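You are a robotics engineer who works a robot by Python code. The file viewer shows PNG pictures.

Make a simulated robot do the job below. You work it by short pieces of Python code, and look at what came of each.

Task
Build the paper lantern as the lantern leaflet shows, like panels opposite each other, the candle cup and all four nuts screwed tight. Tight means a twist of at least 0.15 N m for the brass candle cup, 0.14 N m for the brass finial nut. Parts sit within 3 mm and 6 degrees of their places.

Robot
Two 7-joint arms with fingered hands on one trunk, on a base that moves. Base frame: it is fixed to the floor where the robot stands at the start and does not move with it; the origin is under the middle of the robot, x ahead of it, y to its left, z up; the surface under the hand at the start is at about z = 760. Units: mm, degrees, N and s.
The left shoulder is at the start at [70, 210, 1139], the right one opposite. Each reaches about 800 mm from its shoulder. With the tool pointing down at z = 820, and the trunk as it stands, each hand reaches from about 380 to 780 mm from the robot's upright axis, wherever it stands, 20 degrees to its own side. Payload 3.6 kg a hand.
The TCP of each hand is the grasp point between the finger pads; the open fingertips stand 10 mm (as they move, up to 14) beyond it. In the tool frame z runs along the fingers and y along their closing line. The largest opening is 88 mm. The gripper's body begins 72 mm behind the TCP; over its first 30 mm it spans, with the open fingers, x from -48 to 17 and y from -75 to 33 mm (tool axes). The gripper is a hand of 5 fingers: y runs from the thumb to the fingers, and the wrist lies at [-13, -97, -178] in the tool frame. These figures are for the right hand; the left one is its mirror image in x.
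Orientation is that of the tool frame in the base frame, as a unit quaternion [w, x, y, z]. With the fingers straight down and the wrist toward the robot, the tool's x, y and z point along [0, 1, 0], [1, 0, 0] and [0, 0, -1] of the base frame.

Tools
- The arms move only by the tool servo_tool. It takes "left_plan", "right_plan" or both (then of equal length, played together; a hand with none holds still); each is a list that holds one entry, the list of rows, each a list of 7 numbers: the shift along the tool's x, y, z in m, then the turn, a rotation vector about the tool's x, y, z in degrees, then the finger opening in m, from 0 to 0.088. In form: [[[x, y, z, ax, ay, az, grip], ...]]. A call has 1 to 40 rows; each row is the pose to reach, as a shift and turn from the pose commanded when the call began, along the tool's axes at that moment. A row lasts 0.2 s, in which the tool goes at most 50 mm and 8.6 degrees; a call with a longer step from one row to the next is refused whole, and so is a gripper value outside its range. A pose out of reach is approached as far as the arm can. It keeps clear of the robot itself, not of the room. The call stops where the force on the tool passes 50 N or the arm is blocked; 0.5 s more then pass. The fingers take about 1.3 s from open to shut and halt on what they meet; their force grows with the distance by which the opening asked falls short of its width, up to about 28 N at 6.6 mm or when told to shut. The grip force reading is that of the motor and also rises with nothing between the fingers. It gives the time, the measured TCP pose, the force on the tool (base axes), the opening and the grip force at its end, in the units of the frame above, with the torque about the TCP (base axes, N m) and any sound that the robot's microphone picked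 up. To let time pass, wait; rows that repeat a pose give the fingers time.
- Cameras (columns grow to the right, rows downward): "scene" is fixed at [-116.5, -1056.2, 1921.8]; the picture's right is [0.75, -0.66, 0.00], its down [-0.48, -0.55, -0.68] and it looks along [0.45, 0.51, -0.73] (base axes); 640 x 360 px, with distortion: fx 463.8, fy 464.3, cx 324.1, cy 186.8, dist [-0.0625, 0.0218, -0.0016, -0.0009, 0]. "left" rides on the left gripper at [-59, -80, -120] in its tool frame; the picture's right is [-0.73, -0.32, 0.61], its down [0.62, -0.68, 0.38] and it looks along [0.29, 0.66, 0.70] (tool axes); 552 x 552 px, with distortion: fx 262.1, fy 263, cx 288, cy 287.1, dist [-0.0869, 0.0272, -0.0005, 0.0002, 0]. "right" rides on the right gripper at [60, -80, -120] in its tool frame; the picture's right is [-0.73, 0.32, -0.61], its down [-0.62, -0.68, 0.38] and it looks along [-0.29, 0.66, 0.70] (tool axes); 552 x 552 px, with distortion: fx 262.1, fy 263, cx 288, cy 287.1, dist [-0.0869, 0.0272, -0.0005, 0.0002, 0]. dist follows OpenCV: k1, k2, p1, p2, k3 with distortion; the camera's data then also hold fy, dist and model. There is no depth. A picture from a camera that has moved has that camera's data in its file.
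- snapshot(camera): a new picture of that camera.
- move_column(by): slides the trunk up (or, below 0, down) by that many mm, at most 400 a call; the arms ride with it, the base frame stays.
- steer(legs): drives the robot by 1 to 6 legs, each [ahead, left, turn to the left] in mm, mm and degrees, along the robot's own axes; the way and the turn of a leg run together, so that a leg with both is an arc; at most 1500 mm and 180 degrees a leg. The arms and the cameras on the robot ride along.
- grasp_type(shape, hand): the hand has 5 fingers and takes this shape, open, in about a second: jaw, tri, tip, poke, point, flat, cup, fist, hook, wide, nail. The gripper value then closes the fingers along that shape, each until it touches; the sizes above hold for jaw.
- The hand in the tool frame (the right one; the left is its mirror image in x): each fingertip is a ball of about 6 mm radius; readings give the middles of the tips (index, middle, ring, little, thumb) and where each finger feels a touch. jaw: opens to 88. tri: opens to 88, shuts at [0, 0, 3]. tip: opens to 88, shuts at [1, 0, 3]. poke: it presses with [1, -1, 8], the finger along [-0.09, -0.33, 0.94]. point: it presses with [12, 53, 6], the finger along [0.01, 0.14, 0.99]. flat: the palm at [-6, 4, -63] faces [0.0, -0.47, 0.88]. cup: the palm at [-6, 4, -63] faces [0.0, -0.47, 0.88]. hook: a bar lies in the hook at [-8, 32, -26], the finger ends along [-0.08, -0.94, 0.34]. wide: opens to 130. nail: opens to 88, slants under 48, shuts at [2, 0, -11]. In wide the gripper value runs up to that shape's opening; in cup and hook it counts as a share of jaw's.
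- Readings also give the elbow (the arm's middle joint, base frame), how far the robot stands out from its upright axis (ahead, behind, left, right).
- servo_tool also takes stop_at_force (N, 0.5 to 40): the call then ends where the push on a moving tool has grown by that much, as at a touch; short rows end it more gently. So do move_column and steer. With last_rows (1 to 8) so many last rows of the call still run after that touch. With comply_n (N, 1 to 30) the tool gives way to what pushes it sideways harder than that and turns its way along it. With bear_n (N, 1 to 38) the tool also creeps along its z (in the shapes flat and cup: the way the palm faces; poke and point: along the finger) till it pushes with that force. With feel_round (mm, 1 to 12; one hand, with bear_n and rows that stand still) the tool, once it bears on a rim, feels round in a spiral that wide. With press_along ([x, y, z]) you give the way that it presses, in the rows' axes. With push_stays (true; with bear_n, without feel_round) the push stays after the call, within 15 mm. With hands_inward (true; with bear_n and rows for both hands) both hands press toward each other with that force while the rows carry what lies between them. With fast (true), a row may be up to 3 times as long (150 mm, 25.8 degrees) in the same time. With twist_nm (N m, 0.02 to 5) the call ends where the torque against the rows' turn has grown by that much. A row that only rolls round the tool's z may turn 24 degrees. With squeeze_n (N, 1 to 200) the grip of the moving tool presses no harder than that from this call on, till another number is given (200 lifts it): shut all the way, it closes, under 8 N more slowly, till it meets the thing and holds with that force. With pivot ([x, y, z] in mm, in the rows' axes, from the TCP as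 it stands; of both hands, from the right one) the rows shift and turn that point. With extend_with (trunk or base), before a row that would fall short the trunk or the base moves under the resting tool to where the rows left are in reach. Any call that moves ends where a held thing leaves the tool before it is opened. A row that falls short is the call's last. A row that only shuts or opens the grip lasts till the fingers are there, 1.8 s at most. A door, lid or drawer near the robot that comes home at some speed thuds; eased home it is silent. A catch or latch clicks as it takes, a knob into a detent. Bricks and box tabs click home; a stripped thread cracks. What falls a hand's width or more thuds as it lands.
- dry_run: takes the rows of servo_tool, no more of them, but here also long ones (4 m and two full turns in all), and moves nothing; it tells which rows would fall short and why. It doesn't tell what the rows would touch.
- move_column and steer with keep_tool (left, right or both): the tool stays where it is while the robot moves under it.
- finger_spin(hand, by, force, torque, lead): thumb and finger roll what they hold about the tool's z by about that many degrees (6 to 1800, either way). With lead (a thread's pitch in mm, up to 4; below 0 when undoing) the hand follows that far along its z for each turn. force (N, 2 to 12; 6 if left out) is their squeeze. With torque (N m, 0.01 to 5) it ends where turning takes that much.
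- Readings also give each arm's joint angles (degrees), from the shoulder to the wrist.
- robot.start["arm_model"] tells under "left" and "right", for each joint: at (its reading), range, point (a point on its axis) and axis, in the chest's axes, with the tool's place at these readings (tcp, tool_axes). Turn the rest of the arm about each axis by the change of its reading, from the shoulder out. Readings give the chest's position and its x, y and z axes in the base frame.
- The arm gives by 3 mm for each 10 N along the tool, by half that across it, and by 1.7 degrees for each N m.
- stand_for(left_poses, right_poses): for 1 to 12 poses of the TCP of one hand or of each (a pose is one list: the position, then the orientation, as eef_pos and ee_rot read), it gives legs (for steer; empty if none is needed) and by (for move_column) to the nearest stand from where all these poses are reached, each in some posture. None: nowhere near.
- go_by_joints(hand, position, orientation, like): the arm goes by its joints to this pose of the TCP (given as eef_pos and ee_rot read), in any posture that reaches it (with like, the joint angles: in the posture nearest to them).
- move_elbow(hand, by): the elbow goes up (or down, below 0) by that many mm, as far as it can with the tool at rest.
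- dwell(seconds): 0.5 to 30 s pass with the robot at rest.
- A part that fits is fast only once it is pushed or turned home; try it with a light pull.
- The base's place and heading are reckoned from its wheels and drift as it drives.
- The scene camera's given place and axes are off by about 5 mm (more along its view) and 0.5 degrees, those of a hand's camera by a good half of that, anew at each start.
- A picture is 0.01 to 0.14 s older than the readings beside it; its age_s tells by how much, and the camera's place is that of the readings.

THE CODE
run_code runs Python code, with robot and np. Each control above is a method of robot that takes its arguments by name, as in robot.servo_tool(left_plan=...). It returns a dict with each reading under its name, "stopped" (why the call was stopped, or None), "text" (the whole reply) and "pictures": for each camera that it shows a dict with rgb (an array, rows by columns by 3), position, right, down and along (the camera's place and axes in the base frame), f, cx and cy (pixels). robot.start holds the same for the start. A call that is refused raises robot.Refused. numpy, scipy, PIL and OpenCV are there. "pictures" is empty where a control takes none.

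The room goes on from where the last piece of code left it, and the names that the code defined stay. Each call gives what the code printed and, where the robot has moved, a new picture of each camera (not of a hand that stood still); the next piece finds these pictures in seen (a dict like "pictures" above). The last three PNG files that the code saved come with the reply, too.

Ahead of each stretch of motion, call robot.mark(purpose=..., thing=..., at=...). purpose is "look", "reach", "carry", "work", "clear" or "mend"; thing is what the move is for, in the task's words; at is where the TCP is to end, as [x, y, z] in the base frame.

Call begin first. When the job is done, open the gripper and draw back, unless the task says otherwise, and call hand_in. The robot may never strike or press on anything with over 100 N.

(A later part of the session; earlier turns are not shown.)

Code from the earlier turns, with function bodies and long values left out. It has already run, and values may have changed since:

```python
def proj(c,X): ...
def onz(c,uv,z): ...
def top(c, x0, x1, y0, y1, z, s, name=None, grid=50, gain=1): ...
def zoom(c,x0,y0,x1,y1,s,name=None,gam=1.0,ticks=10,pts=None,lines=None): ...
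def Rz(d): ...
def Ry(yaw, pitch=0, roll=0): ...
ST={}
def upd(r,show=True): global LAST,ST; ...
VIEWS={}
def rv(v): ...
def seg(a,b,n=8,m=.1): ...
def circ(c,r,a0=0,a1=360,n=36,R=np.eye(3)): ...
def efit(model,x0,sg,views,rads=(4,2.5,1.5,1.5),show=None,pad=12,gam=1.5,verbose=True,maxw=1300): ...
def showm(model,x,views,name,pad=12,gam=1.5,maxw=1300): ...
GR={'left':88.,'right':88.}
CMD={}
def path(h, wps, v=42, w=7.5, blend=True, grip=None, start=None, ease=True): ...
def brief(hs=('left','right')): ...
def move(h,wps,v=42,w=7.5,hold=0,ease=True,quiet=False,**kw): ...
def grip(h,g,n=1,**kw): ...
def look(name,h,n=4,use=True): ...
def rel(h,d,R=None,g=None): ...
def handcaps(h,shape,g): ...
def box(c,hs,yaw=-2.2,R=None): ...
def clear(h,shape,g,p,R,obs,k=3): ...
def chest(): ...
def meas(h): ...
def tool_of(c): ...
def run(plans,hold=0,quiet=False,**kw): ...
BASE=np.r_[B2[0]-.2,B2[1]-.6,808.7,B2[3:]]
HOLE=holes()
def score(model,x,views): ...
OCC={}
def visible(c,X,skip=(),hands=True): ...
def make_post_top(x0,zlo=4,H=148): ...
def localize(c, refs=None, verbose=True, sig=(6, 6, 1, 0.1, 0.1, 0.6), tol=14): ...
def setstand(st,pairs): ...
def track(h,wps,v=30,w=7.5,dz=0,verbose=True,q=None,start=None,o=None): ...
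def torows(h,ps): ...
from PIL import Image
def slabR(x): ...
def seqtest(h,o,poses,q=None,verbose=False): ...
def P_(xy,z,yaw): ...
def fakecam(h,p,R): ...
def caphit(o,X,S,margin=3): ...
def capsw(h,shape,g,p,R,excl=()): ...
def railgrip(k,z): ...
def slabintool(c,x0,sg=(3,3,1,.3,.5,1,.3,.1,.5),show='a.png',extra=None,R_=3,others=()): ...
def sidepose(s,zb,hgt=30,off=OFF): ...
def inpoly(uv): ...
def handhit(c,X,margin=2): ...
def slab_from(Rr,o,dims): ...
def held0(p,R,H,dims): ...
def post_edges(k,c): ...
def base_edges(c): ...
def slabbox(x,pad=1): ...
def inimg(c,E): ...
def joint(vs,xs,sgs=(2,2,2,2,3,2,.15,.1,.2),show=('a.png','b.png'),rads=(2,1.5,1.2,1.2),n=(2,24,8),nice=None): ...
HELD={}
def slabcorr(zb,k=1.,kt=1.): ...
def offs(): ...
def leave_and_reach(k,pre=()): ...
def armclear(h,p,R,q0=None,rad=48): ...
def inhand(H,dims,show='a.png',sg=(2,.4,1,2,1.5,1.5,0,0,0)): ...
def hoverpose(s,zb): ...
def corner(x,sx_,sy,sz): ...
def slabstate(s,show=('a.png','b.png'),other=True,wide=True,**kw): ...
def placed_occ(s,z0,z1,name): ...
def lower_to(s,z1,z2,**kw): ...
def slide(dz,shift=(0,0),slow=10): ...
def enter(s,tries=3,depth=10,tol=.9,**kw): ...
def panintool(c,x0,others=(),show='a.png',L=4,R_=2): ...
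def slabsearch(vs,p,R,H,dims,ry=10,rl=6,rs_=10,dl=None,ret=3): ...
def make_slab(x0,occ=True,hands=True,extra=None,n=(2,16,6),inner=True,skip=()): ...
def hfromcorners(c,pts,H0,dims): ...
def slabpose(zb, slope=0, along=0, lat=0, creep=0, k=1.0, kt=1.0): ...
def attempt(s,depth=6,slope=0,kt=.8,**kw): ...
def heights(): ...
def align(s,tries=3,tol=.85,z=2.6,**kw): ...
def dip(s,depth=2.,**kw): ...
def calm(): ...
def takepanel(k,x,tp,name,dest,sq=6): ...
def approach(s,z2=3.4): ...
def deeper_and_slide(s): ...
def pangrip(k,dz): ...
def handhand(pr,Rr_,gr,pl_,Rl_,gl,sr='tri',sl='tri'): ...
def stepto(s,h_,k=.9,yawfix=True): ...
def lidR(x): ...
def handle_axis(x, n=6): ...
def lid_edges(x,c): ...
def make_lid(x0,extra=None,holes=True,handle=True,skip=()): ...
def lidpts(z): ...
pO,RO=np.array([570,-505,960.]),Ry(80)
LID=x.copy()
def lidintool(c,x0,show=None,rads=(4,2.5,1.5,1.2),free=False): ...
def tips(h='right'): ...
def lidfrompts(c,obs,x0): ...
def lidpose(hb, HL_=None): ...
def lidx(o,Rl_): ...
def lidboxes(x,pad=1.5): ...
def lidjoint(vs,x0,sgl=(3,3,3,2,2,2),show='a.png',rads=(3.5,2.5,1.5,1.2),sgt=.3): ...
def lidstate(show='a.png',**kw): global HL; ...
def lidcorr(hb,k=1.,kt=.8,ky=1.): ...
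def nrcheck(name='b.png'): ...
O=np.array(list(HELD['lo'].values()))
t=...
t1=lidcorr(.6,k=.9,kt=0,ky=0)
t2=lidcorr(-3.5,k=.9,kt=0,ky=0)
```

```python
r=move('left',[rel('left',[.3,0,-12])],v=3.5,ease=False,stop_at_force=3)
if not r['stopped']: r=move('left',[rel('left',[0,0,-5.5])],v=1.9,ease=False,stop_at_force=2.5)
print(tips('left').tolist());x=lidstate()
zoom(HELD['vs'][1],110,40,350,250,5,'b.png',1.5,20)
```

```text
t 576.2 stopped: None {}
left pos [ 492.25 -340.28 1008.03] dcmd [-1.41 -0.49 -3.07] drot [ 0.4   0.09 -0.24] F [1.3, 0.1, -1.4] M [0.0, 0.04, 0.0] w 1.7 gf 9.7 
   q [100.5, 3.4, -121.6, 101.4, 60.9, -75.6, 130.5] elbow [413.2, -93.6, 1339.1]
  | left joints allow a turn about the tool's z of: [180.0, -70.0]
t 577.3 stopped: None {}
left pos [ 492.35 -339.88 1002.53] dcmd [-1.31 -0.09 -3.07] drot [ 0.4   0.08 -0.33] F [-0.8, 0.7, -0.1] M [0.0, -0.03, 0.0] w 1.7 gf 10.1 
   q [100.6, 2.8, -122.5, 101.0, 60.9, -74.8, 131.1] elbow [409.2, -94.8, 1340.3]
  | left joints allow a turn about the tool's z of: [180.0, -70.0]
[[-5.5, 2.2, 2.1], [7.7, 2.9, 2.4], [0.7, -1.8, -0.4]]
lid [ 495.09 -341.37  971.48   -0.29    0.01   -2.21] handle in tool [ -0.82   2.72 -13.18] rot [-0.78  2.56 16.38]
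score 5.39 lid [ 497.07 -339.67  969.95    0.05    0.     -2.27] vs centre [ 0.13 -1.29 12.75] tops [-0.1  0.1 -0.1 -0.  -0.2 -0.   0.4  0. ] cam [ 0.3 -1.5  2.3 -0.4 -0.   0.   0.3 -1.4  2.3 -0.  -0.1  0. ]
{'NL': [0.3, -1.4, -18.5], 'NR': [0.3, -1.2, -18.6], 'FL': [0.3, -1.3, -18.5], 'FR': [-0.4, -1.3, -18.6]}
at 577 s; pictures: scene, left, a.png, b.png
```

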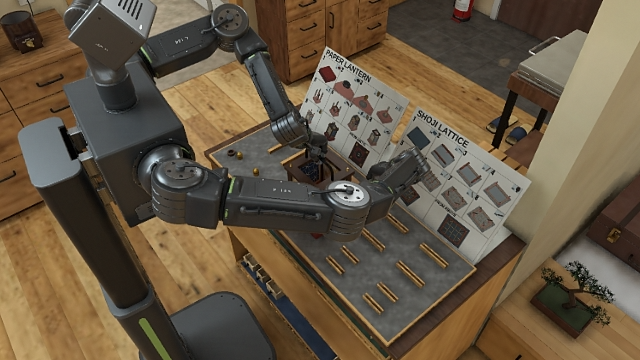

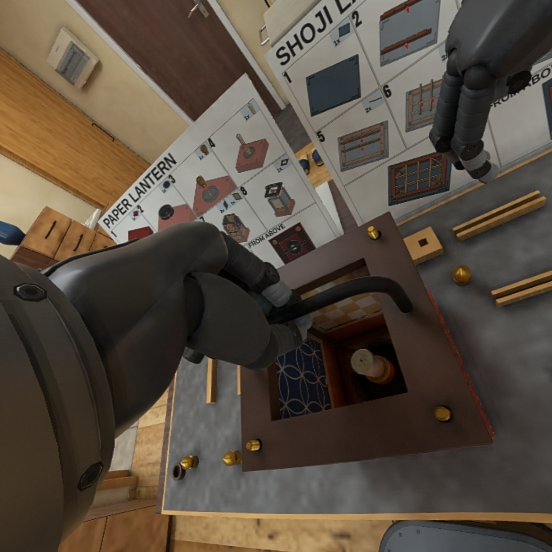

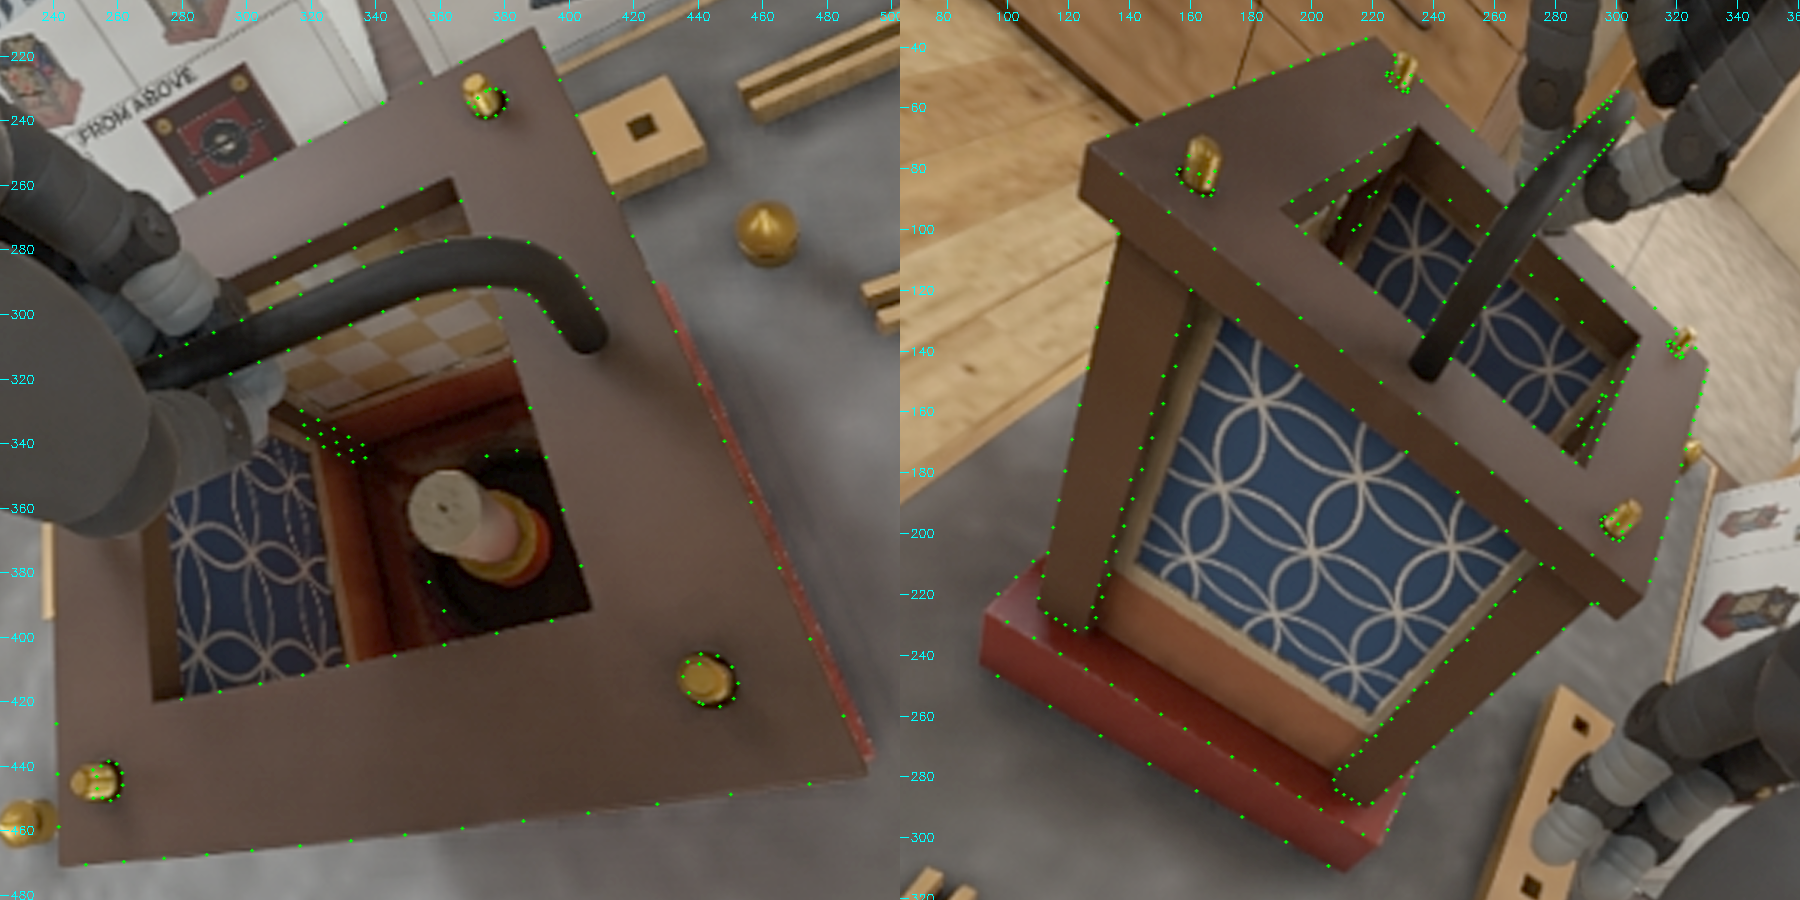

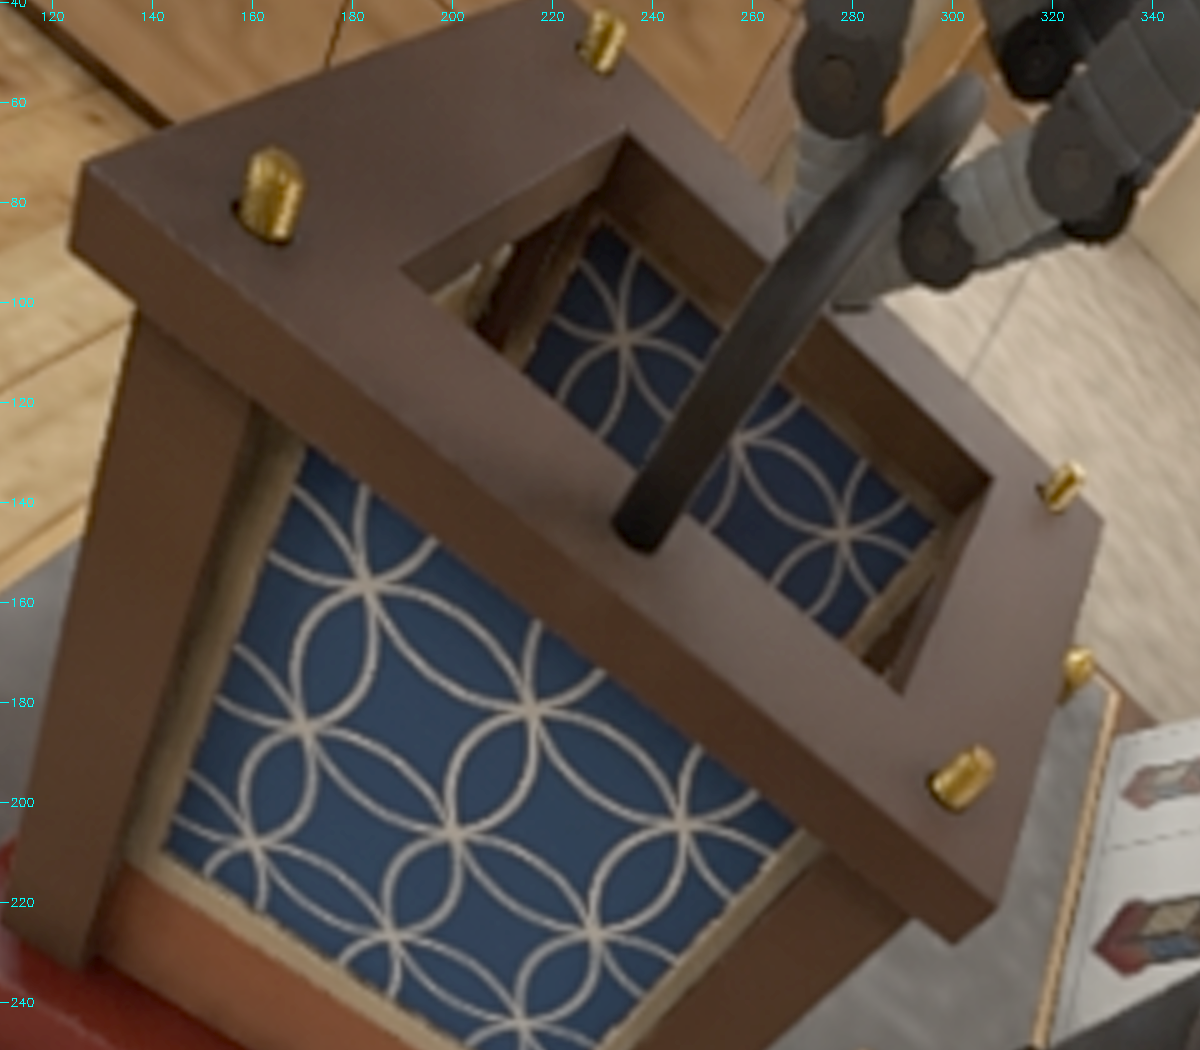

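```python
LIDX=x.copy();cL=look('L39','left');cR=look('R39','right')
from scipy.interpolate import PchipInterpolator
NP_=np.array([9.6,10.7,10.3,17.,8.9,5.2,2.3,30.5,8.8])  # r1,h1,r2,h2,r(h2+4),r(h2+8),r(top-2.5),top,r(h2-3.5)
def nutprof(P):
    r1,h1,r2,h2,ra,rb,rc,h3,rl=P
    return PchipInterpolator([h2-5.5,h2-3.5,h2,h2+4,h2+8,h3-2.2,h3],[rl-2.2,rl,r2,ra,rb,rc,.7])
def nut_edges(x,c,P,ref=None):
    R=rv([x[3],x[4],0]);o=np.array(x[:3]);v=R.T@(c['position']-o)-[0,0,15];a=np.arctan2(v[1],v[0]);te=v[2]/np.hypot(v[0],v[1])
    f=nutprof(P);df=f.derivative();out=[];tag=[];A=np.degrees(a);u=np.array([-np.sin(a),np.cos(a),0])
    for s in(-1,1): out.append(seg(s*P[0]*u+[0,0,.8],s*P[0]*u+[0,0,P[1]-1],4,.05));tag+=['side']*4
    out.append(circ([0,0,0],P[0],A-80,A+80,13));tag+=['base']*13
    hs=np.linspace(P[3]-2.5,P[7]-1,60);cs=df(hs)*te
    # silhouette: walk up the profile while it exists
    k=np.where(np.abs(cs)<=1)[0];br=np.where(np.diff(k)>1)[0];k0=k[hs[k]>=P[3]][0]
    lo=k0
    while lo>0 and abs(cs[lo-1])<=1: lo-=1
    hi=k0
    while hi<59 and abs(cs[hi+1])<=1: hi+=1
    H=hs[lo:hi+1];ph=np.arccos(cs[lo:hi+1]);Q=np.c_[f(H)*np.cos(ph),f(H)*np.sin(ph),H];e=np.arctan(te)
    S=np.c_[Q[:,1],Q[:,2]*np.cos(e)-Q[:,0]*np.sin(e)];L=np.r_[0,np.cumsum(np.linalg.norm(np.diff(S,axis=0),axis=1))];t=np.linspace(.04,.96,10)*L[-1]
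    g=lambda t:np.stack([np.interp(t,L,Q[:,j]) for j in range(3)],1)
    Qm=g(t);T=g(t+.3)-g(t-.3);T/=np.linalg.norm(T,axis=1)[:,None]+1e-9
    for s in(-1,1): M=Rz(A)@np.diag([1,s,1]);out.append(np.c_[Qm@M.T,T@M.T]);tag+=['bulb']*10
    E=np.vstack(out);return np.c_[E[:,:3]@R.T+o,E[:,3:]@R.T],tag
def make_nut(x0,P0=None,hands=False,extra=None,free=False):
    masks={};P0=NP_ if P0 is None else P0
    def m(x,c):
        E,tag=nut_edges(x,c,x[5:] if free else P0);k=id(c['rgb'])
        if k not in masks:
            E0,_=nut_edges(x0,c,P0);tg=np.array(tag);ok=np.ones(len(E0),bool);ctr=np.array(x0[:3])+rv([x0[3],x0[4],0])@[0,0,P0[3]]
            ok&=~((tg!='bulb')&caphit(c['position'],E0[:,:3],np.r_[ctr,P0[2]][None],.4))
            v=c['position']-ctr;d=E0[:,:3]-ctr;ok&=~((tg=='bulb')&(d[:,:2]@v[:2]/np.linalg.norm(v[:2])>2.5)&(np.abs(v[2])/np.linalg.norm(v)<.93))
            if hands: ok&=visible(c,E0[:,:3])
            if extra is not None: ok&=extra(c,E0[:,:3])
            u=proj(c,E0[:,:3]);ok&=(u.min(1)>3)&(u.max(1)<548);masks[k]=ok
        return E[masks[k]]
    return m
x0=np.r_[585.9,-462.2,772.5,0,0];rows=[];fits=[]
VV=[(VIEWS['R30'],x0),(VIEWS['R31'],x0),(VIEWS['R34'],x0),(VIEWS['R39'],x0),(VIEWS['L39'],x0),(VIEWS['R28'],np.r_[690,56,772.5,0,0])]
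xs_=[efit(make_nut(x),x,(5,5,.01,0,0),[c],rads=(5,3,2,1.2),verbose=False) for c,x in VV];print(np.array(xs_))
idx={id(c):i for i,(c,x) in enumerate(VV)};ms=[make_nut(x,free=True) for x in xs_]
def mm(y,c): i=idx[id(c)];return ms[i](np.r_[y[9+2*i:11+2*i],772.5,0,0,y[:9]],c)
y=efit(mm,np.r_[NP_,np.array(xs_)[:,:2].ravel()],[1,.01,1,1.5,1,1,.7,1,.3]+[3]*12,[c for c,x in VV],rads=(1.5,1.2,1.),show='a.png',maxw=900)
NP_=y[:9]
```

```text
[[ 585.3  -462.36  772.5     0.      0.  ]
 [ 584.3  -463.59  772.5     0.      0.  ]
 [ 584.29 -462.05  772.5     0.      0.  ]
 [ 584.79 -461.77  772.5     0.      0.  ]
 [ 583.66 -462.88  772.5     0.      0.  ]
 [ 691.84   59.56  772.5     0.      0.  ]]
fit [   9.62   10.7     9.84   17.29    8.61    5.74    2.17   30.58    8.77  585.33 -462.28  584.3  -463.59  584.53 -461.95  584.7  -461.65  583.8  -462.9
  691.66   59.55] sd [0.08 0.01 0.09 0.32 0.13 0.29 0.16 0.25 0.23 0.2  0.09 0.24 0.11 0.22 0.12 0.17 0.17 0.18 0.13 0.21 0.18] med res 0.15 n 199 / 202
at 577 s; pictures: a.png
```

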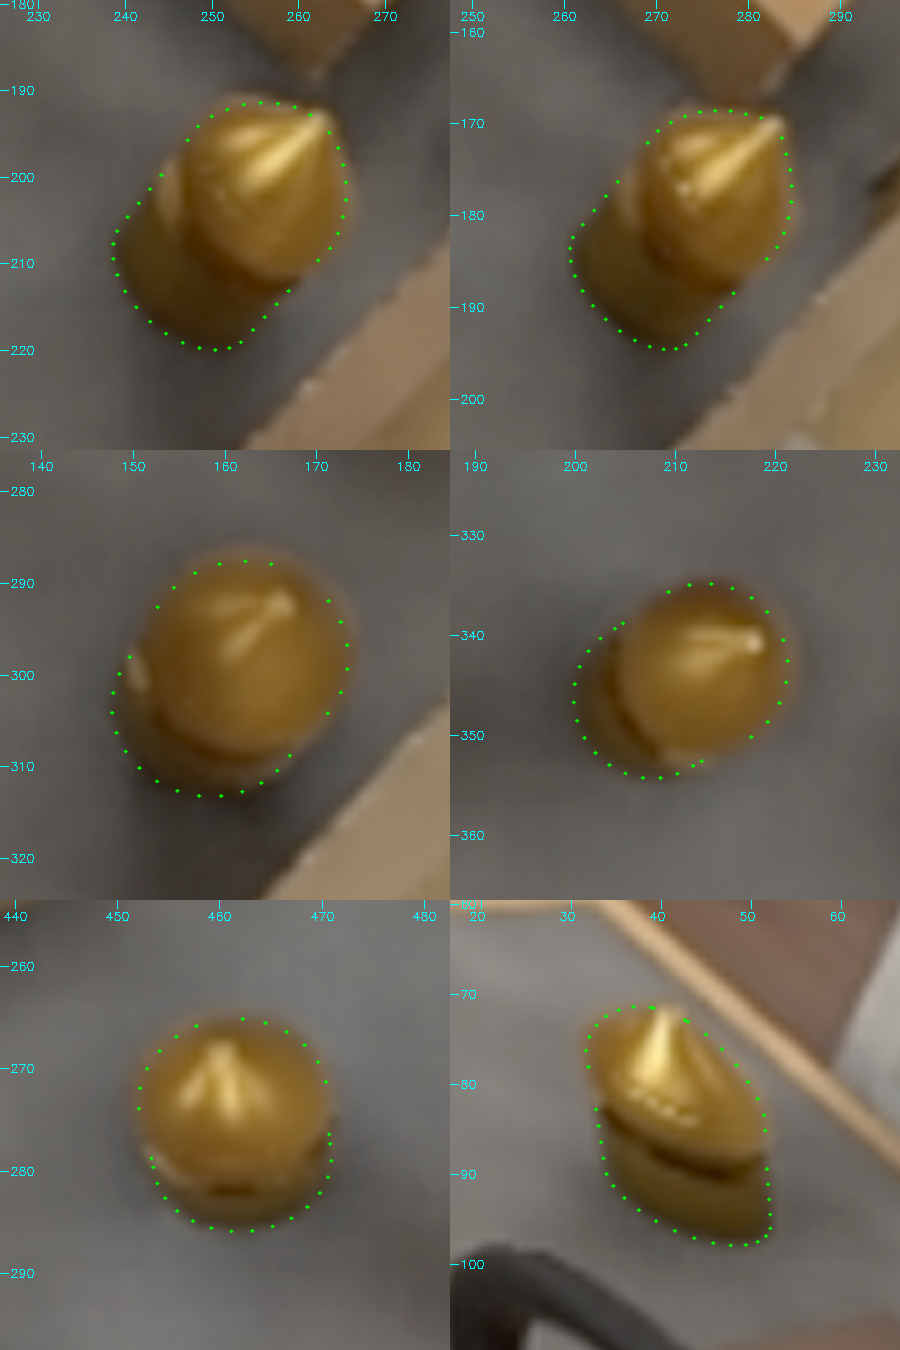

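```python
NUT=dict(D=np.r_[584.6,-462.3,772.5,0,0],A=np.r_[691.5,58.5,772.5,0,0])
cL=VIEWS['L39'];print(onz(cL,(189,462),788),onz(cL,(231,458),788),onz(cL,(178,472),785))
PB=onz(cL,(189,462),788);PC=onz(cL,(231,458),788)
cand=[]
for k,c in VIEWS.items():
    if k[0] in 'LR':
        X=np.array([PB,PC]);u=proj(c,X);d=np.linalg.norm(X-c['position'],axis=1)
        if (u.min()>15)and(u.max()<537)and(((X-c['position'])@c['along']/d).min()>.55): cand.append((round(d[0]),k,u.round().tolist(),c['stand']))
for a in sorted(cand)[:14]: print(a)
ks=[a[1] for a in sorted(cand)[:6]]
ims=[top(VIEWS[k],390,520,-110,110,785,2.6,None,gain=1.4) for k in ks]
Image.fromarray(np.vstack([np.hstack(ims[i:i+2]) for i in(0,2,4)])).save('a.png')
```

```text
[446.12  31.17 788.  ] [441.91 -70.79 788.  ] [433.5   64.95 785.  ]
(253, 'L8', [[372.0, 352.0], [461.0, 271.0]], 1)
(274, 'L10', [[311.0, 430.0], [395.0, 359.0]], 2)
(274, 'L11', [[311.0, 430.0], [395.0, 359.0]], 2)
(275, 'L9', [[310.0, 429.0], [393.0, 359.0]], 2)
(449, 'R9', [[215.0, 67.0], [205.0, 107.0]], 2)
(450, 'R10', [[217.0, 66.0], [207.0, 106.0]], 2)
(450, 'R8', [[216.0, 67.0], [206.0, 107.0]], 2)
(452, 'R7', [[216.0, 72.0], [205.0, 112.0]], 2)
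(455, 'R21', [[165.0, 363.0], [99.0, 411.0]], 3)
(456, 'R6', [[212.0, 77.0], [201.0, 118.0]], 2)
(459, 'L20', [[450.0, 525.0], [440.0, 432.0]], 3)
(459, 'L21', [[450.0, 525.0], [440.0, 432.0]], 3)
(460, 'L22', [[452.0, 526.0], [441.0, 432.0]], 4)
(477, 'R14', [[294.0, 122.0], [275.0, 146.0]], 2)
at 577 s; pictures: a.png
```

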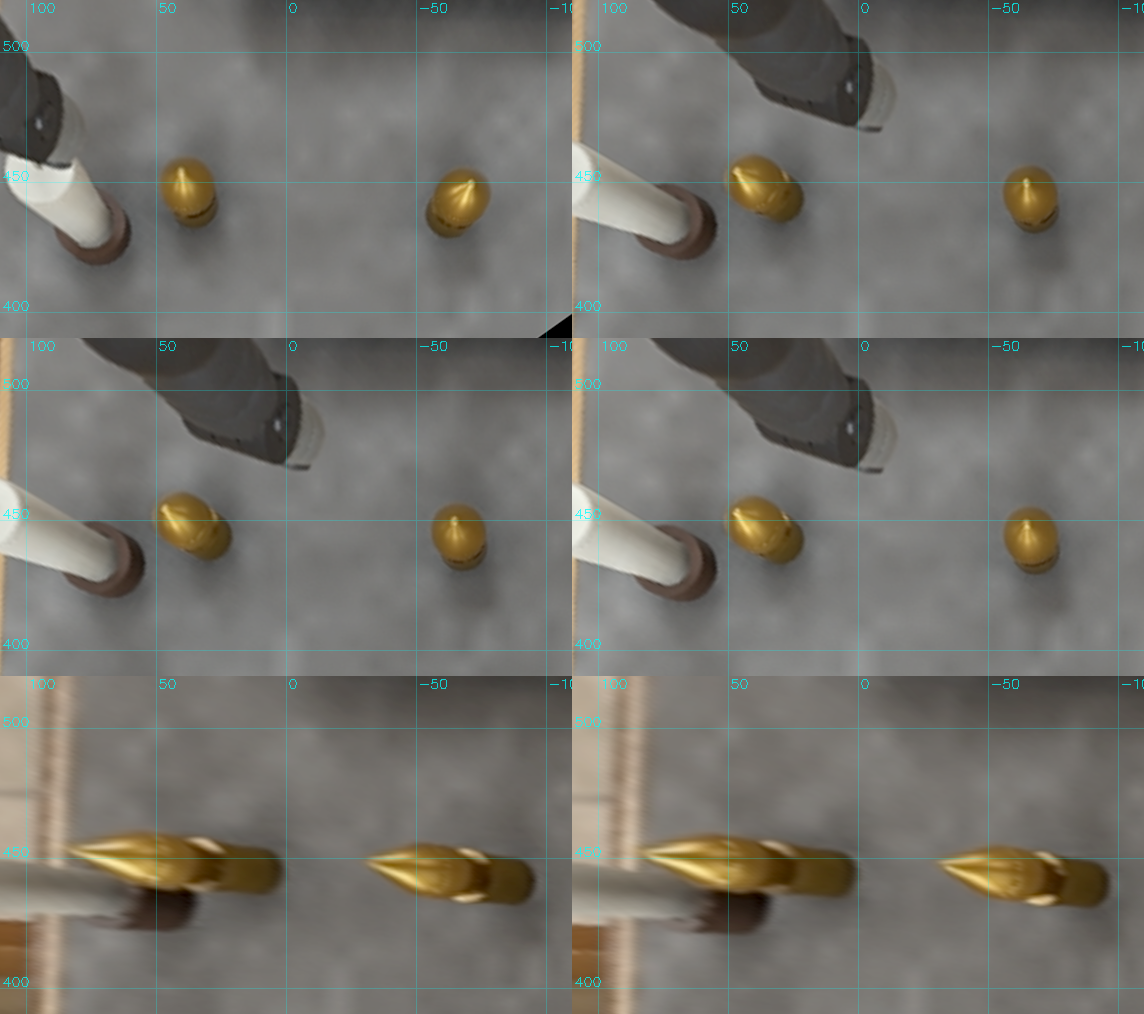

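```python
for k,P in (('B',(446,36)),('C',(442,-66))):
    x0=np.r_[P,772.5,0,0];NUT[k]=efit(make_nut(x0),x0,(4,4,.01,0,0),[VIEWS['L8'],VIEWS['L10']],rads=(4,2.5,1.5),verbose=False)
print(NUT)
ZL=969.6;LC=np.r_[BASE[:2],ZL]
TOPO=dict(bar=box(LC+[0,0,44],[3.7,45,3.7]),legR=box(LC+Rz(-2.25)@[0,-55,21],[3.7,8,23]),legL=box(LC+Rz(-2.25)@[0,55,21],[3.7,8,23]))
STUD={k:np.r_[HOLE[k][:2],ZL] for k in HOLE}
for h,ks in (('right',('FR','NR')),('left',('NL','FL','NR','FR'))):
    for k in ks:
        print(h,k)
        o=dict(TOPO,**{j:box(STUD[j]+[0,0,15],[10,10,15]) for j in STUD if j!=k})
        for yaw in (range(-30,101,15) if h=='right' else range(-105,31,15)):
            p=STUD[k]+[0,0,15];R=Ry(yaw)
            e,mg,q=track(h,[(p+[0,0,60],R),(p,R)],verbose=False)
            print('  ',yaw,clear(h,'tip',28,p,R,o,1),clear(h,'tri',28,p,R,o,1),clear(h,'tri',88,p,R,o,1),e,mg)
```

```text
{'D': array([ 584.6, -462.3,  772.5,    0. ,    0. ]), 'A': array([691.5,  58.5, 772.5,   0. ,   0. ]), 'B': array([447.59,  36.52, 772.5 ,   0.  ,   0.  ]), 'C': array([442.96, -66.83, 772.5 ,   0.  ,   0.  ])}
right FR
   -30 [(9.8, 'bar', 'thumb')] [(9.8, 'bar', 'thumb')] [(1.5, 'bar', 'thumb')] 0.0 7.2
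   -15 [(7.7, 'bar', 'thumb')] [(7.7, 'bar', 'thumb')] [(-7.4, 'legR', 'thumb')] 0.0 11.1
   0 [(8.0, 'legR', 'thumb')] [(8.0, 'legR', 'thumb')] [(-8.8, 'legR', 'thumb')] 0.0 15.9
   15 [(9.7, 'legR', 'thumb')] [(9.7, 'legR', 'thumb')] [(1.4, 'legR', 'thumb')] 0.0 18.1
   30 [(15.1, 'legR', 'thumb')] [(15.1, 'legR', 'thumb')] [(14.8, 'legR', 'thumb')] 0.0 18.2
   45 [(22.5, 'legR', 'thumb')] [(22.5, 'legR', 'thumb')] [(22.5, 'legR', 'thumb')] 0.0 18.4
   60 [(30.7, 'legR', 'thumb')] [(30.7, 'legR', 'thumb')] [(30.7, 'legR', 'thumb')] 0.0 17.4
   75 [(38.9, 'legR', 'thumb')] [(38.9, 'legR', 'thumb')] [(38.9, 'legR', 'thumb')] 0.0 16.4
   90 [(37.8, 'bar', 'f0')] [(35.4, 'bar', 'f0')] [(34.9, 'bar', 'f0')] 0.0 13.6
right NR
   -30 [(11.1, 'legR', 'f0')] [(8.9, 'legR', 'f0')] [(3.4, 'legR', 'f0')] 0.0 1.1
   -15 [(7.2, 'legR', 'f0')] [(6.5, 'legR', 'f0')] [(-6.1, 'legR', 'f0')] 0.0 2.4
   0 [(7.5, 'legR', 'f0')] [(7.0, 'legR', 'f1')] [(-5.9, 'legR', 'f1')] 0.0 7.7
   15 [(10.3, 'bar', 'f0')] [(6.7, 'legR', 'f1')] [(-5.6, 'legR', 'f1')] 0.0 13.7
   30 [(15.4, 'bar', 'f0')] [(9.0, 'bar', 'f1')] [(-1.9, 'bar', 'f1')] 0.0 16.4
   45 [(8.6, 'legR', 'f3')] [(8.6, 'legR', 'f3')] [(4.9, 'bar', 'f1')] 0.0 18.5
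   60 [(4.5, 'legR', 'f3')] [(4.5, 'legR', 'f3')] [(4.5, 'legR', 'f3')] 0.0 17.8
   75 [(5.0, 'legR', 'f3')] [(5.0, 'legR', 'f3')] [(5.0, 'legR', 'f3')] 0.0 17.0
   90 [(8.0, 'bar', 'f3')] [(8.0, 'bar', 'f3')] [(8.0, 'bar', 'f3')] 0.0 16.3
left NL
   -105 [(11.8, 'bar', 'f3')] [(11.8, 'bar', 'f3')] [(11.8, 'bar', 'f3')] 0.0 7.0
   -90 [(6.7, 'bar', 'f3')] [(6.7, 'bar', 'f3')] [(6.7, 'bar', 'f3')] 0.0 7.0
   -75 [(4.6, 'legL', 'f3')] [(4.6, 'legL', 'f3')] [(4.6, 'legL', 'f3')] 0.0 7.0
   -60 [(4.9, 'legL', 'f3')] [(4.9, 'legL', 'f3')] [(4.9, 'legL', 'f3')] 0.0 7.0
   -45 [(11.1, 'legL', 'f3')] [(11.1, 'legL', 'f3')] [(2.5, 'bar', 'f1')] 0.0 6.9
   -30 [(13.6, 'bar', 'f0')] [(8.0, 'legL', 'f1')] [(-3.4, 'bar', 'f1')] 0.0 6.9
   -15 [(9.1, 'bar', 'f0')] [(6.5, 'legL', 'f1')] [(-6.1, 'legL', 'f1')] 0.0 6.0
   0 [(7.1, 'legL', 'f0')] [(7.0, 'legL', 'f0')] [(-5.9, 'legL', 'f0')] 0.0 3.6
   15 [(7.7, 'legL', 'f0')] [(6.7, 'legL', 'f0')] [(-4.9, 'legL', 'f0')] 0.0 3.2
   30 [(13.3, 'legL', 'f0')] [(10.8, 'legL', 'f0')] [(7.4, 'legL', 'f0')] 0.0 3.5
left FL
   -105 [(31.8, 'bar', 'f0')] [(28.9, 'bar', 'f0')] [(26.0, 'bar', 'f0')] 0.0 7.1
   -90 [(40.5, 'bar', 'f0')] [(38.2, 'bar', 'f0')] [(38.6, 'bar', 'f0')] 0.0 7.1
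   -75 [(36.5, 'legL', 'thumb')] [(36.5, 'legL', 'thumb')] [(36.5, 'legL', 'thumb')] 0.0 7.1
   -60 [(28.2, 'legL', 'thumb')] [(28.2, 'legL', 'thumb')] [(28.2, 'legL', 'thumb')] 0.0 7.1
   -45 [(20.2, 'legL', 'thumb')] [(20.2, 'legL', 'thumb')] [(20.2, 'legL', 'thumb')] 0.0 7.1
   -30 [(13.2, 'legL', 'thumb')] [(13.2, 'legL', 'thumb')] [(10.9, 'legL', 'thumb')] 0.0 7.1
   -15 [(8.8, 'legL', 'thumb')] [(8.8, 'legL', 'thumb')] [(-2.8, 'legL', 'thumb')] 0.0 7.2
   0 [(8.0, 'legL', 'thumb')] [(8.0, 'legL', 'thumb')] [(-8.8, 'legL', 'thumb')] 0.0 7.1
   15 [(7.9, 'bar', 'thumb')] [(7.9, 'bar', 'thumb')] [(-4.1, 'legL', 'thumb')] 0.0 6.7
   30 [(11.1, 'bar', 'thumb')] [(11.1, 'bar', 'thumb')] [(3.4, 'bar', 'thumb')] 0.0 4.5
left NR
   -105 [(14.8, 'legR', 'f3')] [(14.8, 'legR', 'f3')] [(14.8, 'legR', 'f3')] 0.0 7.0
   -90 [(9.5, 'legR', 'f3')] [(9.5, 'legR', 'f3')] [(9.5, 'legR', 'f3')] 0.0 7.0
   -75 [(4.6, 'legR', 'f3')] [(4.6, 'legR', 'f3')] [(4.6, 'legR', 'f3')] 0.0 7.0
   -60 [(4.8, 'legR', 'f3')] [(4.8, 'legR', 'f3')] [(4.8, 'legR', 'f3')] 0.0 7.0
   -45 [(7.5, 'bar', 'f3')] [(7.5, 'bar', 'f3')] [(7.5, 'bar', 'f3')] 0.0 7.0
   -30 [(12.9, 'bar', 'f3')] [(8.9, 'legR', 'f1')] [(3.4, 'legR', 'f1')] 0.0 6.9
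   -15 [(10.6, 'legR', 'f0')] [(6.5, 'legR', 'f1')] [(-6.1, 'legR', 'f1')] 0.0 6.9
   0 [(7.1, 'legR', 'f0')] [(7.0, 'legR', 'f0')] [(-5.9, 'legR', 'f0')] 0.0 5.4
   15 [(7.6, 'legR', 'f0')] [(6.7, 'legR', 'f0')] [(-5.6, 'legR', 'f0')] 0.0 3.2
   30 [(10.6, 'bar', 'f0')] [(9.0, 'bar', 'f0')] [(-1.9, 'bar', 'f0')] 0.0 1.1
left FR
   -105 [(39.8, 'legR', 'f0')] [(37.5, 'legR', 'f0')] [(40.9, 'legR', 'f0')] 0.0 7.1
   -90 [(36.8, 'bar', 'thumb')] [(36.8, 'bar', 'thumb')] [(36.8, 'bar', 'thumb')] 0.0 7.1
   -75 [(28.5, 'bar', 'thumb')] [(28.5, 'bar', 'thumb')] [(28.5, 'bar', 'thumb')] 0.0 7.1
   -60 [(20.9, 'bar', 'thumb')] [(20.9, 'bar', 'thumb')] [(18.4, 'bar', 'thumb')] 0.0 7.1
   -45 [(14.5, 'bar', 'thumb')] [(14.5, 'bar', 'thumb')] [(8.6, 'bar', 'thumb')] 0.0 7.1
   -30 [(9.8, 'bar', 'thumb')] [(9.8, 'bar', 'thumb')] [(1.5, 'bar', 'thumb')] 0.0 7.2
   -15 [(7.7, 'bar', 'thumb')] [(7.7, 'bar', 'thumb')] [(-7.4, 'legR', 'thumb')] 0.0 7.2
   0 [(8.0, 'legR', 'thumb')] [(8.0, 'legR', 'thumb')] [(-8.8, 'legR', 'thumb')] 0.0 7.1
   15 [(9.7, 'legR', 'thumb')] [(9.7, 'legR', 'thumb')] [(1.4, 'legR', 'thumb')] 0.0 5.3
   30 [(15.1, 'legR', 'thumb')] [(15.1, 'legR', 'thumb')] [(14.8, 'legR', 'thumb')] 0.0 0.9
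at 577 s; pictures: none, as the robot has not moved
```

```python
OCC.update(lidboxes(np.r_[LC,0,0,-2.25,LID[6:]]))
LANB=dict(body=box(np.r_[BASE[:2],883],[67,67,75]),base=box(np.r_[BASE[:2],790.5],[78,78,18.2]),lid=box(LC-[0,0,6],[73,73,6]),**TOPO)
ZG=15.;XO=dict(right=1.,left=-1.)
def nutgrip(h,base,yaw,dz=0):
    R=Ry(yaw);return np.array(base[:3])+[0,0,ZG+dz]-R@[XO[h],0,0],R
pD,RD=nutgrip('right',NUT['D'],72);pC,RC=nutgrip('left',NUT['C'],-35)
o2=dict(LANB,holder=box([640,-350,784],[13,95,12]),ph=box([548,-527,780],[10,55,8]))
for dz in (0,30,80,130,180,210): print(dz,clear('right','tip',34,pD+[0,0,dz],RD,o2,2))
wr=[(pD+[0,-8,70],RD,34),(pD+[0,0,26],RD,32)]
pl0,Rl0=CMD['left']
wl=[(pl0+[-10,70,48],Ry(0),60),(np.array([460,-150,985.]),Ry(-22),40),(pC+[0,-8,70],RC,34),(pC+[0,0,26],RC,32)]
pF,RF=nutgrip('right',STUD['FR'],66,9+6);pW,RW=np.array([570,-215,1010.]),Ry(-62)
print(track('right',wr+[(pD,RD),(pD+[0,-6,150],RD),(pD+[0,0,220],RF),(pF,RF),(pF-[0,0,15],RF),(pF-[0,0,15],Ry(30))],verbose=False))
print(track('left',wl+[(pC,RC),(pC+[0,0,40],RC),(np.array([520,-150,990.]),RW),(pW,RW)],verbose=False,start=(pl0+[0,0,45],Rl0)))
for p,R,g in path('left',wl,v=30,start=(pl0+[0,0,45],Rl0))[::2]: print(p.round(),clear('left','tip',88,p,R,LANB,1))
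c=fakecam('left',pW,RW);X=np.array([STUD['FR']+[0,0,z] for z in(0,9,15,30)]);print(proj(c,X).round(),caphit(c['position'],X,capsw('left','tip',20,pW,RW,excl=('cam',))),caphit(c['position'],X,capsw('right','tip',20,pF,RF)),c['position'])
print(handhand(pF,RF,20,pW,RW,20,'tip','tip'))
```

```text
0 [(9.4, 'ph', 'thumb'), (13.0, 'base', 'f0')]
30 [(21.9, 'base', 'f0'), (25.9, 'body', 'f0')]
80 [(25.9, 'body', 'f0'), (29.1, 'lid', 'palm')]
130 [(17.9, 'lid', 'f0'), (25.9, 'body', 'f0')]
180 [(25.4, 'lid', 'f0'), (36.7, 'body', 'f0')]
210 [(36.2, 'lid', 'f0'), (50.0, 'body', 'f0')]
(np.float64(10.0), np.float64(4.0), array([ 65,  39, -80,  97,  55, -52,  25]))
(np.float64(0.0), np.float64(7.6), array([ 67,  43, -77,  96,  75, -51,  -3]))
[ 492. -327. 1051.] [(42.2, 'bar', 'f0')]
[ 483. -268. 1053.] [(40.2, 'legL', 'f0')]
[ 473. -218. 1024.] [(45.3, 'legL', 'f0')]
[ 463. -167.  995.] [(76.9, 'lid', 'f0')]
[ 456. -130.  952.] [(100.1, 'lid', 'f0')]
[ 449. -100.  901.] [(128.5, 'lid', 'f0')]
[444. -73. 850.] [(154.5, 'base', 'f0')]
[444. -66. 813.] [(154.6, 'base', 'f0')]
[[342. 155.]
 [337. 148.]
 [334. 144.]
 [326. 131.]] [False False False False] [False False False False] [ 481.68 -169.19 1126.95]
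(np.float64(99.0), 'f0', 'f0')
at 577 s; pictures: none, as the robot has not moved
```

```python
pA,RA=nutgrip('left',NUT['A'],-25);pB,RB=nutgrip('left',NUT['B'],-15)
def sp(h,k,yaw,dz=0): return nutgrip(h,STUD[k],yaw,dz)
for dz in (-30,-50,-70,-90):
    print(dz,'R',track('right',wr+[(pD,RD),(pD+[0,-6,150],RD),(pD+[0,0,220],RF),(pF,RF),(pF-[0,0,15],RF),(pF-[0,0,15],Ry(30)),(pO,RO)],verbose=False,dz=dz),
      track('right',[sp('right','NR',30,60),sp('right','NR',30),sp('right','NR',-5)],verbose=False,dz=dz))
    q=track('left',[(pl0+[0,0,45],Rl0)],verbose=False,dz=dz);print('   rise',q)
    q=track('left',wl+[(pC,RC)],verbose=False,dz=dz,q=q[2]*1.,start=(pl0+[0,0,45],Rl0));print('   C',q);st=(pC,RC);q=q[2]*1.
    for nm,w in (('FL',[(pW,RW),sp('left','FL',-62,25),sp('left','FL',-62),sp('left','FL',-95)]),('A',[(pA+[0,0,100],RA),(pA,RA)]),('NL',[sp('left','NL',-25,60),sp('left','NL',-25),sp('left','NL',-50)]),('B',[(pB+[0,0,100],RB),(pB,RB)]),('NR',[sp('left','NR',-28,60),sp('left','NR',-28)])):
        a=track('left',w,verbose=False,dz=dz,q=q,start=st);print('   ',nm,a);q=a[2]*1.;st=w[-1]
```

```text
-30 R (np.float64(0.0), np.float64(12.9), array([ 70,  37, -78,  62, 112, -68, -73])) (np.float64(0.0), np.float64(5.5), array([  90,   40, -113,  130,   37,  -76,  100]))
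   rise (np.float64(0.0), np.float64(8.5), array([ 115,    3, -122,  104,   74,  -72,  128]))
   C (np.float64(0.0), np.float64(8.5), array([ 22,  62, -68, 108,  20, -31,  43]))
    FL (np.float64(0.0), np.float64(22.0), array([ 72,  29, -81,  79, 100, -59, -45]))
    A (np.float64(0.0), np.float64(15.1), array([ 50,  27, -37,  17,  83, -38, -56]))
    NL (np.float64(0.0), np.float64(11.2), array([ 76,  39, -96, 124,  43, -59,  54]))
    B (np.float64(0.0), np.float64(12.3), array([ 12,  71, -60, 106,   9, -30,  67]))
    NR (np.float64(0.0), np.float64(6.5), array([  93,    7, -112,  109,   45,  -68,   97]))
-50 R (np.float64(0.0), np.float64(12.2), array([ 73,  38, -80,  64, 114, -69, -72])) (np.float64(0.0), np.float64(6.2), array([  96,   40, -115,  131,   41,  -75,  101]))
   rise (np.float64(0.0), np.float64(9.1), array([ 118,    3, -122,  105,   77,  -71,  126]))
   C (np.float64(0.0), np.float64(8.6), array([ 24,  64, -69, 112,  22, -33,  43]))
    FL (np.float64(0.0), np.float64(21.3), array([ 75,  29, -82,  81, 102, -60, -44]))
    A (np.float64(0.0), np.float64(22.2), array([ 47,  34, -44,  33,  82, -39, -42]))
    NL (np.float64(0.0), np.float64(11.8), array([ 81,  40, -97, 126,  47, -59,  55]))
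    B (np.float64(0.0), np.float64(10.2), array([ 14,  74, -61, 110,  11, -31,  68]))
    NR (np.float64(0.0), np.float64(6.8), array([  97,    7, -112,  110,   49,  -67,   97]))
-70 R (np.float64(0.0), np.float64(11.5), array([ 76,  39, -81,  65, 115, -69, -70])) (np.float64(0.0), np.float64(7.0), array([ 101,   40, -116,  132,   45,  -74,  101]))
   rise (np.float64(0.0), np.float64(9.6), array([ 121,    3, -121,  105,   81,  -71,  124]))
   C (np.float64(0.0), np.float64(7.3), array([ 26,  66, -69, 115,  23, -35,  43]))
    FL (np.float64(0.0), np.float64(20.5), array([ 78,  30, -83,  82, 103, -61, -43]))
    A (np.float64(0.0), np.float64(21.4), array([ 47,  38, -49,  41,  81, -39, -34]))
    NL (np.float64(0.0), np.float64(12.6), array([ 85,  40, -98, 127,  50, -59,  56]))
    B (np.float64(0.0), np.float64(8.4), array([ 17,  77, -63, 114,  13, -32,  68]))
    NR (np.float64(0.0), np.float64(7.1), array([ 101,    7, -112,  111,   53,  -66,   97]))
-90 R (np.float64(0.0), np.float64(10.7), array([ 79,  40, -83,  67, 116, -70, -69])) (np.float64(0.0), np.float64(7.9), array([ 106,   40, -116,  133,   49,  -73,  101]))
   rise (np.float64(0.0), np.float64(10.0), array([ 124,    4, -121,  105,   84,  -71,  122]))
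   C (np.float64(0.0), np.float64(6.4), array([ 29,  69, -70, 119,  26, -37,  43]))
    FL (np.float64(0.0), np.float64(19.6), array([ 80,  30, -83,  82, 105, -61, -42]))
    A (np.float64(0.0), np.float64(20.5), array([ 48,  42, -53,  47,  81, -40, -29]))
    NL (np.float64(0.0), np.float64(13.3), array([ 90,  40, -99, 127,  54, -59,  56]))
    B (np.float64(0.0), np.float64(6.8), array([ 19,  80, -64, 117,  16, -33,  67]))
    NR (np.float64(0.0), np.float64(7.4), array([ 105,    7, -112,  112,   56,  -66,   97]))
at 577 s; pictures: none, as the robot has not moved
```

```python
robot.mark(purpose='clear',thing='top frame',at=list(map(float,pl0+[0,0,45])))
r=grip('left',26,squeeze_n=200)
r=move('left',[rel('left',[1.5,0,20]),rel('left',[1.5,6,47])],v=12,stop_at_force=3)
if not r['stopped']:
    robot.mark(purpose='reach',thing='brass finial nut',at=list(map(float,pD)))
    for h in ('right','left'): upd(robot.grasp_type(shape='tip',hand=h),False);GR[h]=88
    wr=[(pD+[0,-14,120],RD,40),(pD+[0,0,71],RD,32)]
    wl=[(pl0+[-10,70,48],Ry(0),60),(np.array([460,-150,995.]),Ry(-22),40),(pC+[0,-8,115],RC,34),(pC+[0,0,71],RC,32)]
    r=run({'right':path('right',wr,v=11),'left':path('left',wl,v=32)})
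    z0={h:meas(h)[0][2] for h in CMD}
    upd(robot.move_column(by=-45),False)
    for h in CMD: CMD[h]=(CMD[h][0]+[0,0,-45],CMD[h][1])
    brief(['right','left']);print(chest())
    cL=look('L40','left');cR=look('R40','right')
    print(np.array(ST['left_fingertips']),np.array(ST['right_fingertips']))
```

```text
t 578.5 stopped: None {}
left pos [ 492.35 -339.58 1002.53] dcmd [-1.32  0.21 -3.07] drot [ 0.42 -0.07 -0.23] F [-0.6, -0.8, -0.4] M [0.01, 0.03, -0.03] w 26.1 gf 0.0 
   q [100.6, 2.7, -122.6, 101.0, 61.0, -74.8, 131.2] elbow [409.2, -94.8, 1340.3]
  | left_mean force: [-0.14, 0.02, 0.03]
  | right_mean force: [-0.08, 0.07, -0.13]
  | left joints allow a turn about the tool's z of: [180.0, -70.0]
t 581.0 stopped: None {}
left pos [ 493.63 -333.28 1049.83] dcmd [-1.54  0.51 -2.77] drot [ 0.42 -0.07 -0.23] F [-0.5, 0.0, -0.8] M [0.01, -0.02, 0.01] w 26.0 gf 0.2 
   q [109.0, 4.1, -122.2, 104.6, 67.9, -73.4, 129.5] elbow [403.5, -87.5, 1385.7]
  | left joints allow a turn about the tool's z of: [80.0, -60.0]
t 586.9 stopped: None {}
right pos [ 586.47 -463.43  858.13] dcmd [ 0.92 -0.82 -0.37] drot [-0.2   0.14  0.2 ] F [0.5, 0.2, -0.2] M [-0.01, -0.02, -0.01] w 31.4 gf 0.1 
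   q [63.7, 21.8, -91.7, 38.8, 124.6, -52.0, -83.8] elbow [302.3, -582.3, 1170.0]
left pos [442.49 -65.28 856.75] dcmd [-1.04  0.72 -1.75] drot [ 0.36  0.05 -0.24] F [0.7, -0.2, -0.5] M [-0.01, 0.03, 0.0] w 33.8 gf 0.1 
   q [69.6, 64.2, -121.9, 114.7, 4.8, -30.2, 77.6] elbow [283.4, 200.6, 1230.0]
  | left joints allow a turn about the tool's z of: [30.0, -60.0]
  | right joints allow a turn about the tool's z of: [30.0, -10.0]
t 588.0 stopped: None {}
right pos [ 585.98 -464.13  813.63] dcmd [ 0.43 -1.52  0.13] drot [-0.2   0.14  0.2 ] F [0.9, 0.7, 0.3] M [-0.02, -0.01, 0.0] w 31.4 gf 0.1 
   q [63.9, 21.6, -92.6, 38.4, 125.6, -51.9, -84.1] elbow [303.5, -581.0, 1127.7]
left pos [442.5  -65.78 812.25] dcmd [-1.03  0.23 -1.25] drot [ 0.36  0.05 -0.24] F [0.1, 0.5, 0.0] M [0.04, 0.0, 0.01] w 33.8 gf 0.1 
   q [69.6, 63.9, -122.1, 114.5, 4.5, -30.2, 78.0] elbow [285.0, 199.5, 1192.8]
(array([  15.5, -243.8, 1258.6]), array([[ 0.99,  0.14,  0.  ],
       [-0.14,  0.99,  0.  ],
       [-0.  , -0.  ,  1.  ]]))
[[  0.2  22.    2.9]
 [  7.3  -2.8 -40.2]
 [ 21.1  -6.  -45.9]
 [ 30.6  -6.7 -52.1]
 [  0.2 -23.1   2.9]] [[  0.2  21.2   3. ]
 [ -6.4  -3.1 -40.1]
 [-21.1  -5.7 -46.3]
 [-30.5  -7.3 -52.1]
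 [  0.  -22.8   3.4]]
at 588 s; pictures: scene, right, left
```

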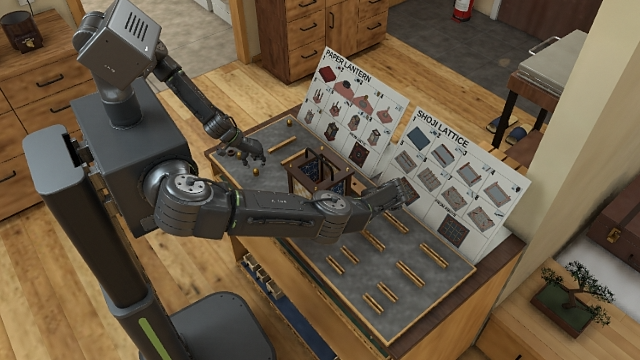

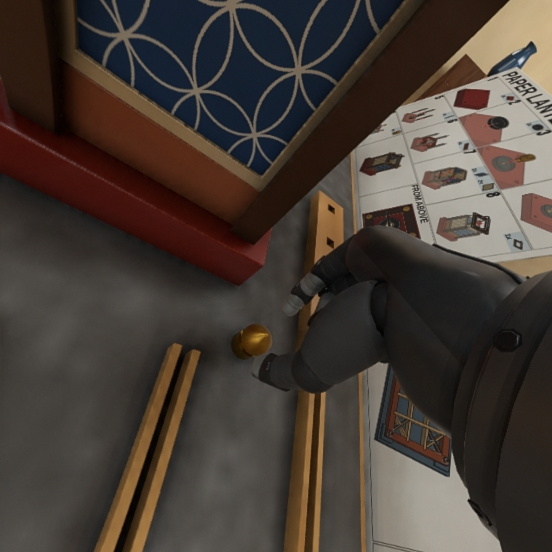

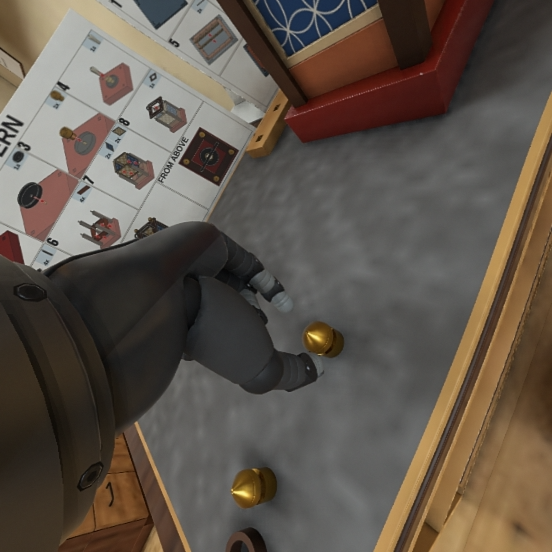

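```python
XO=dict(right=.4,left=-.4)
def fingermask(h):
    def ex(c,X):
        if c['cam']!=h: 
            return ~caphit(c['position'],X,fingercaps(h,*meas(h)),1.5)
        return ~caphit(c['position'],X,fingercaps(h,*tool_of(c)),1.2)
    return ex
def fingercaps(h,p,R):
    T=np.array(ST[h+'_fingertips']);S,nm=handcaps(h,ST[h+'_shape'],max(T[0,1]-T[4,1]-12.4,0));k=np.array([n!='cam' for n in nm]);S=S[k].copy();nm=np.array(nm)[k]
    sh=np.clip((S[:,2]+50)/50,0,1)*(T[0,1]+T[4,1])/2;S[:,1]+=sh
    return np.c_[p+S[:,:3]@R.T,S[:,3]]
def nutintool(h,c,x0,show=None,rads=(5,3,2,1.2),sg=(4,4,.01,0,0)):
    x=x0
    for rd in (rads[:2],rads[2:]):
        m=make_nut(x,extra=fingermask(h));x=efit(m,x,sg,[c],rads=rd,verbose=False)
    p,R=tool_of(c);b=R.T@(x[:3]-p);print(h,'nut',x,'base in tool',b,'score %.2f'%score(m,x,[c]),len(m(x,c)))
    if show: showm(m,x,[c],show,14,maxw=600)
    return x,b
xD,bD=nutintool('right',cR,NUT['D'],'a.png');xC,bC=nutintool('left',cL,NUT['C'],'b.png')
x0=NUT['B'];NUT['B']=efit(make_nut(x0),x0,(4,4,.01,0,0),[cL],rads=(4,2.5,1.5),verbose=True)
```

```text
right nut [ 583.99 -461.15  772.5     0.      0.  ] base in tool [ 2.94  0.86 41.73] score 4.42 31
left nut [440.97 -67.79 772.5    0.     0.  ] base in tool [-2.01 -0.33 39.81] score 5.01 28
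fit [445.21  35.56 772.5    0.     0.  ] sd [0.08 0.09 0.01 0.   0.  ] med res 0.23 n 39 / 39
at 588 s; pictures: a.png, b.png
```

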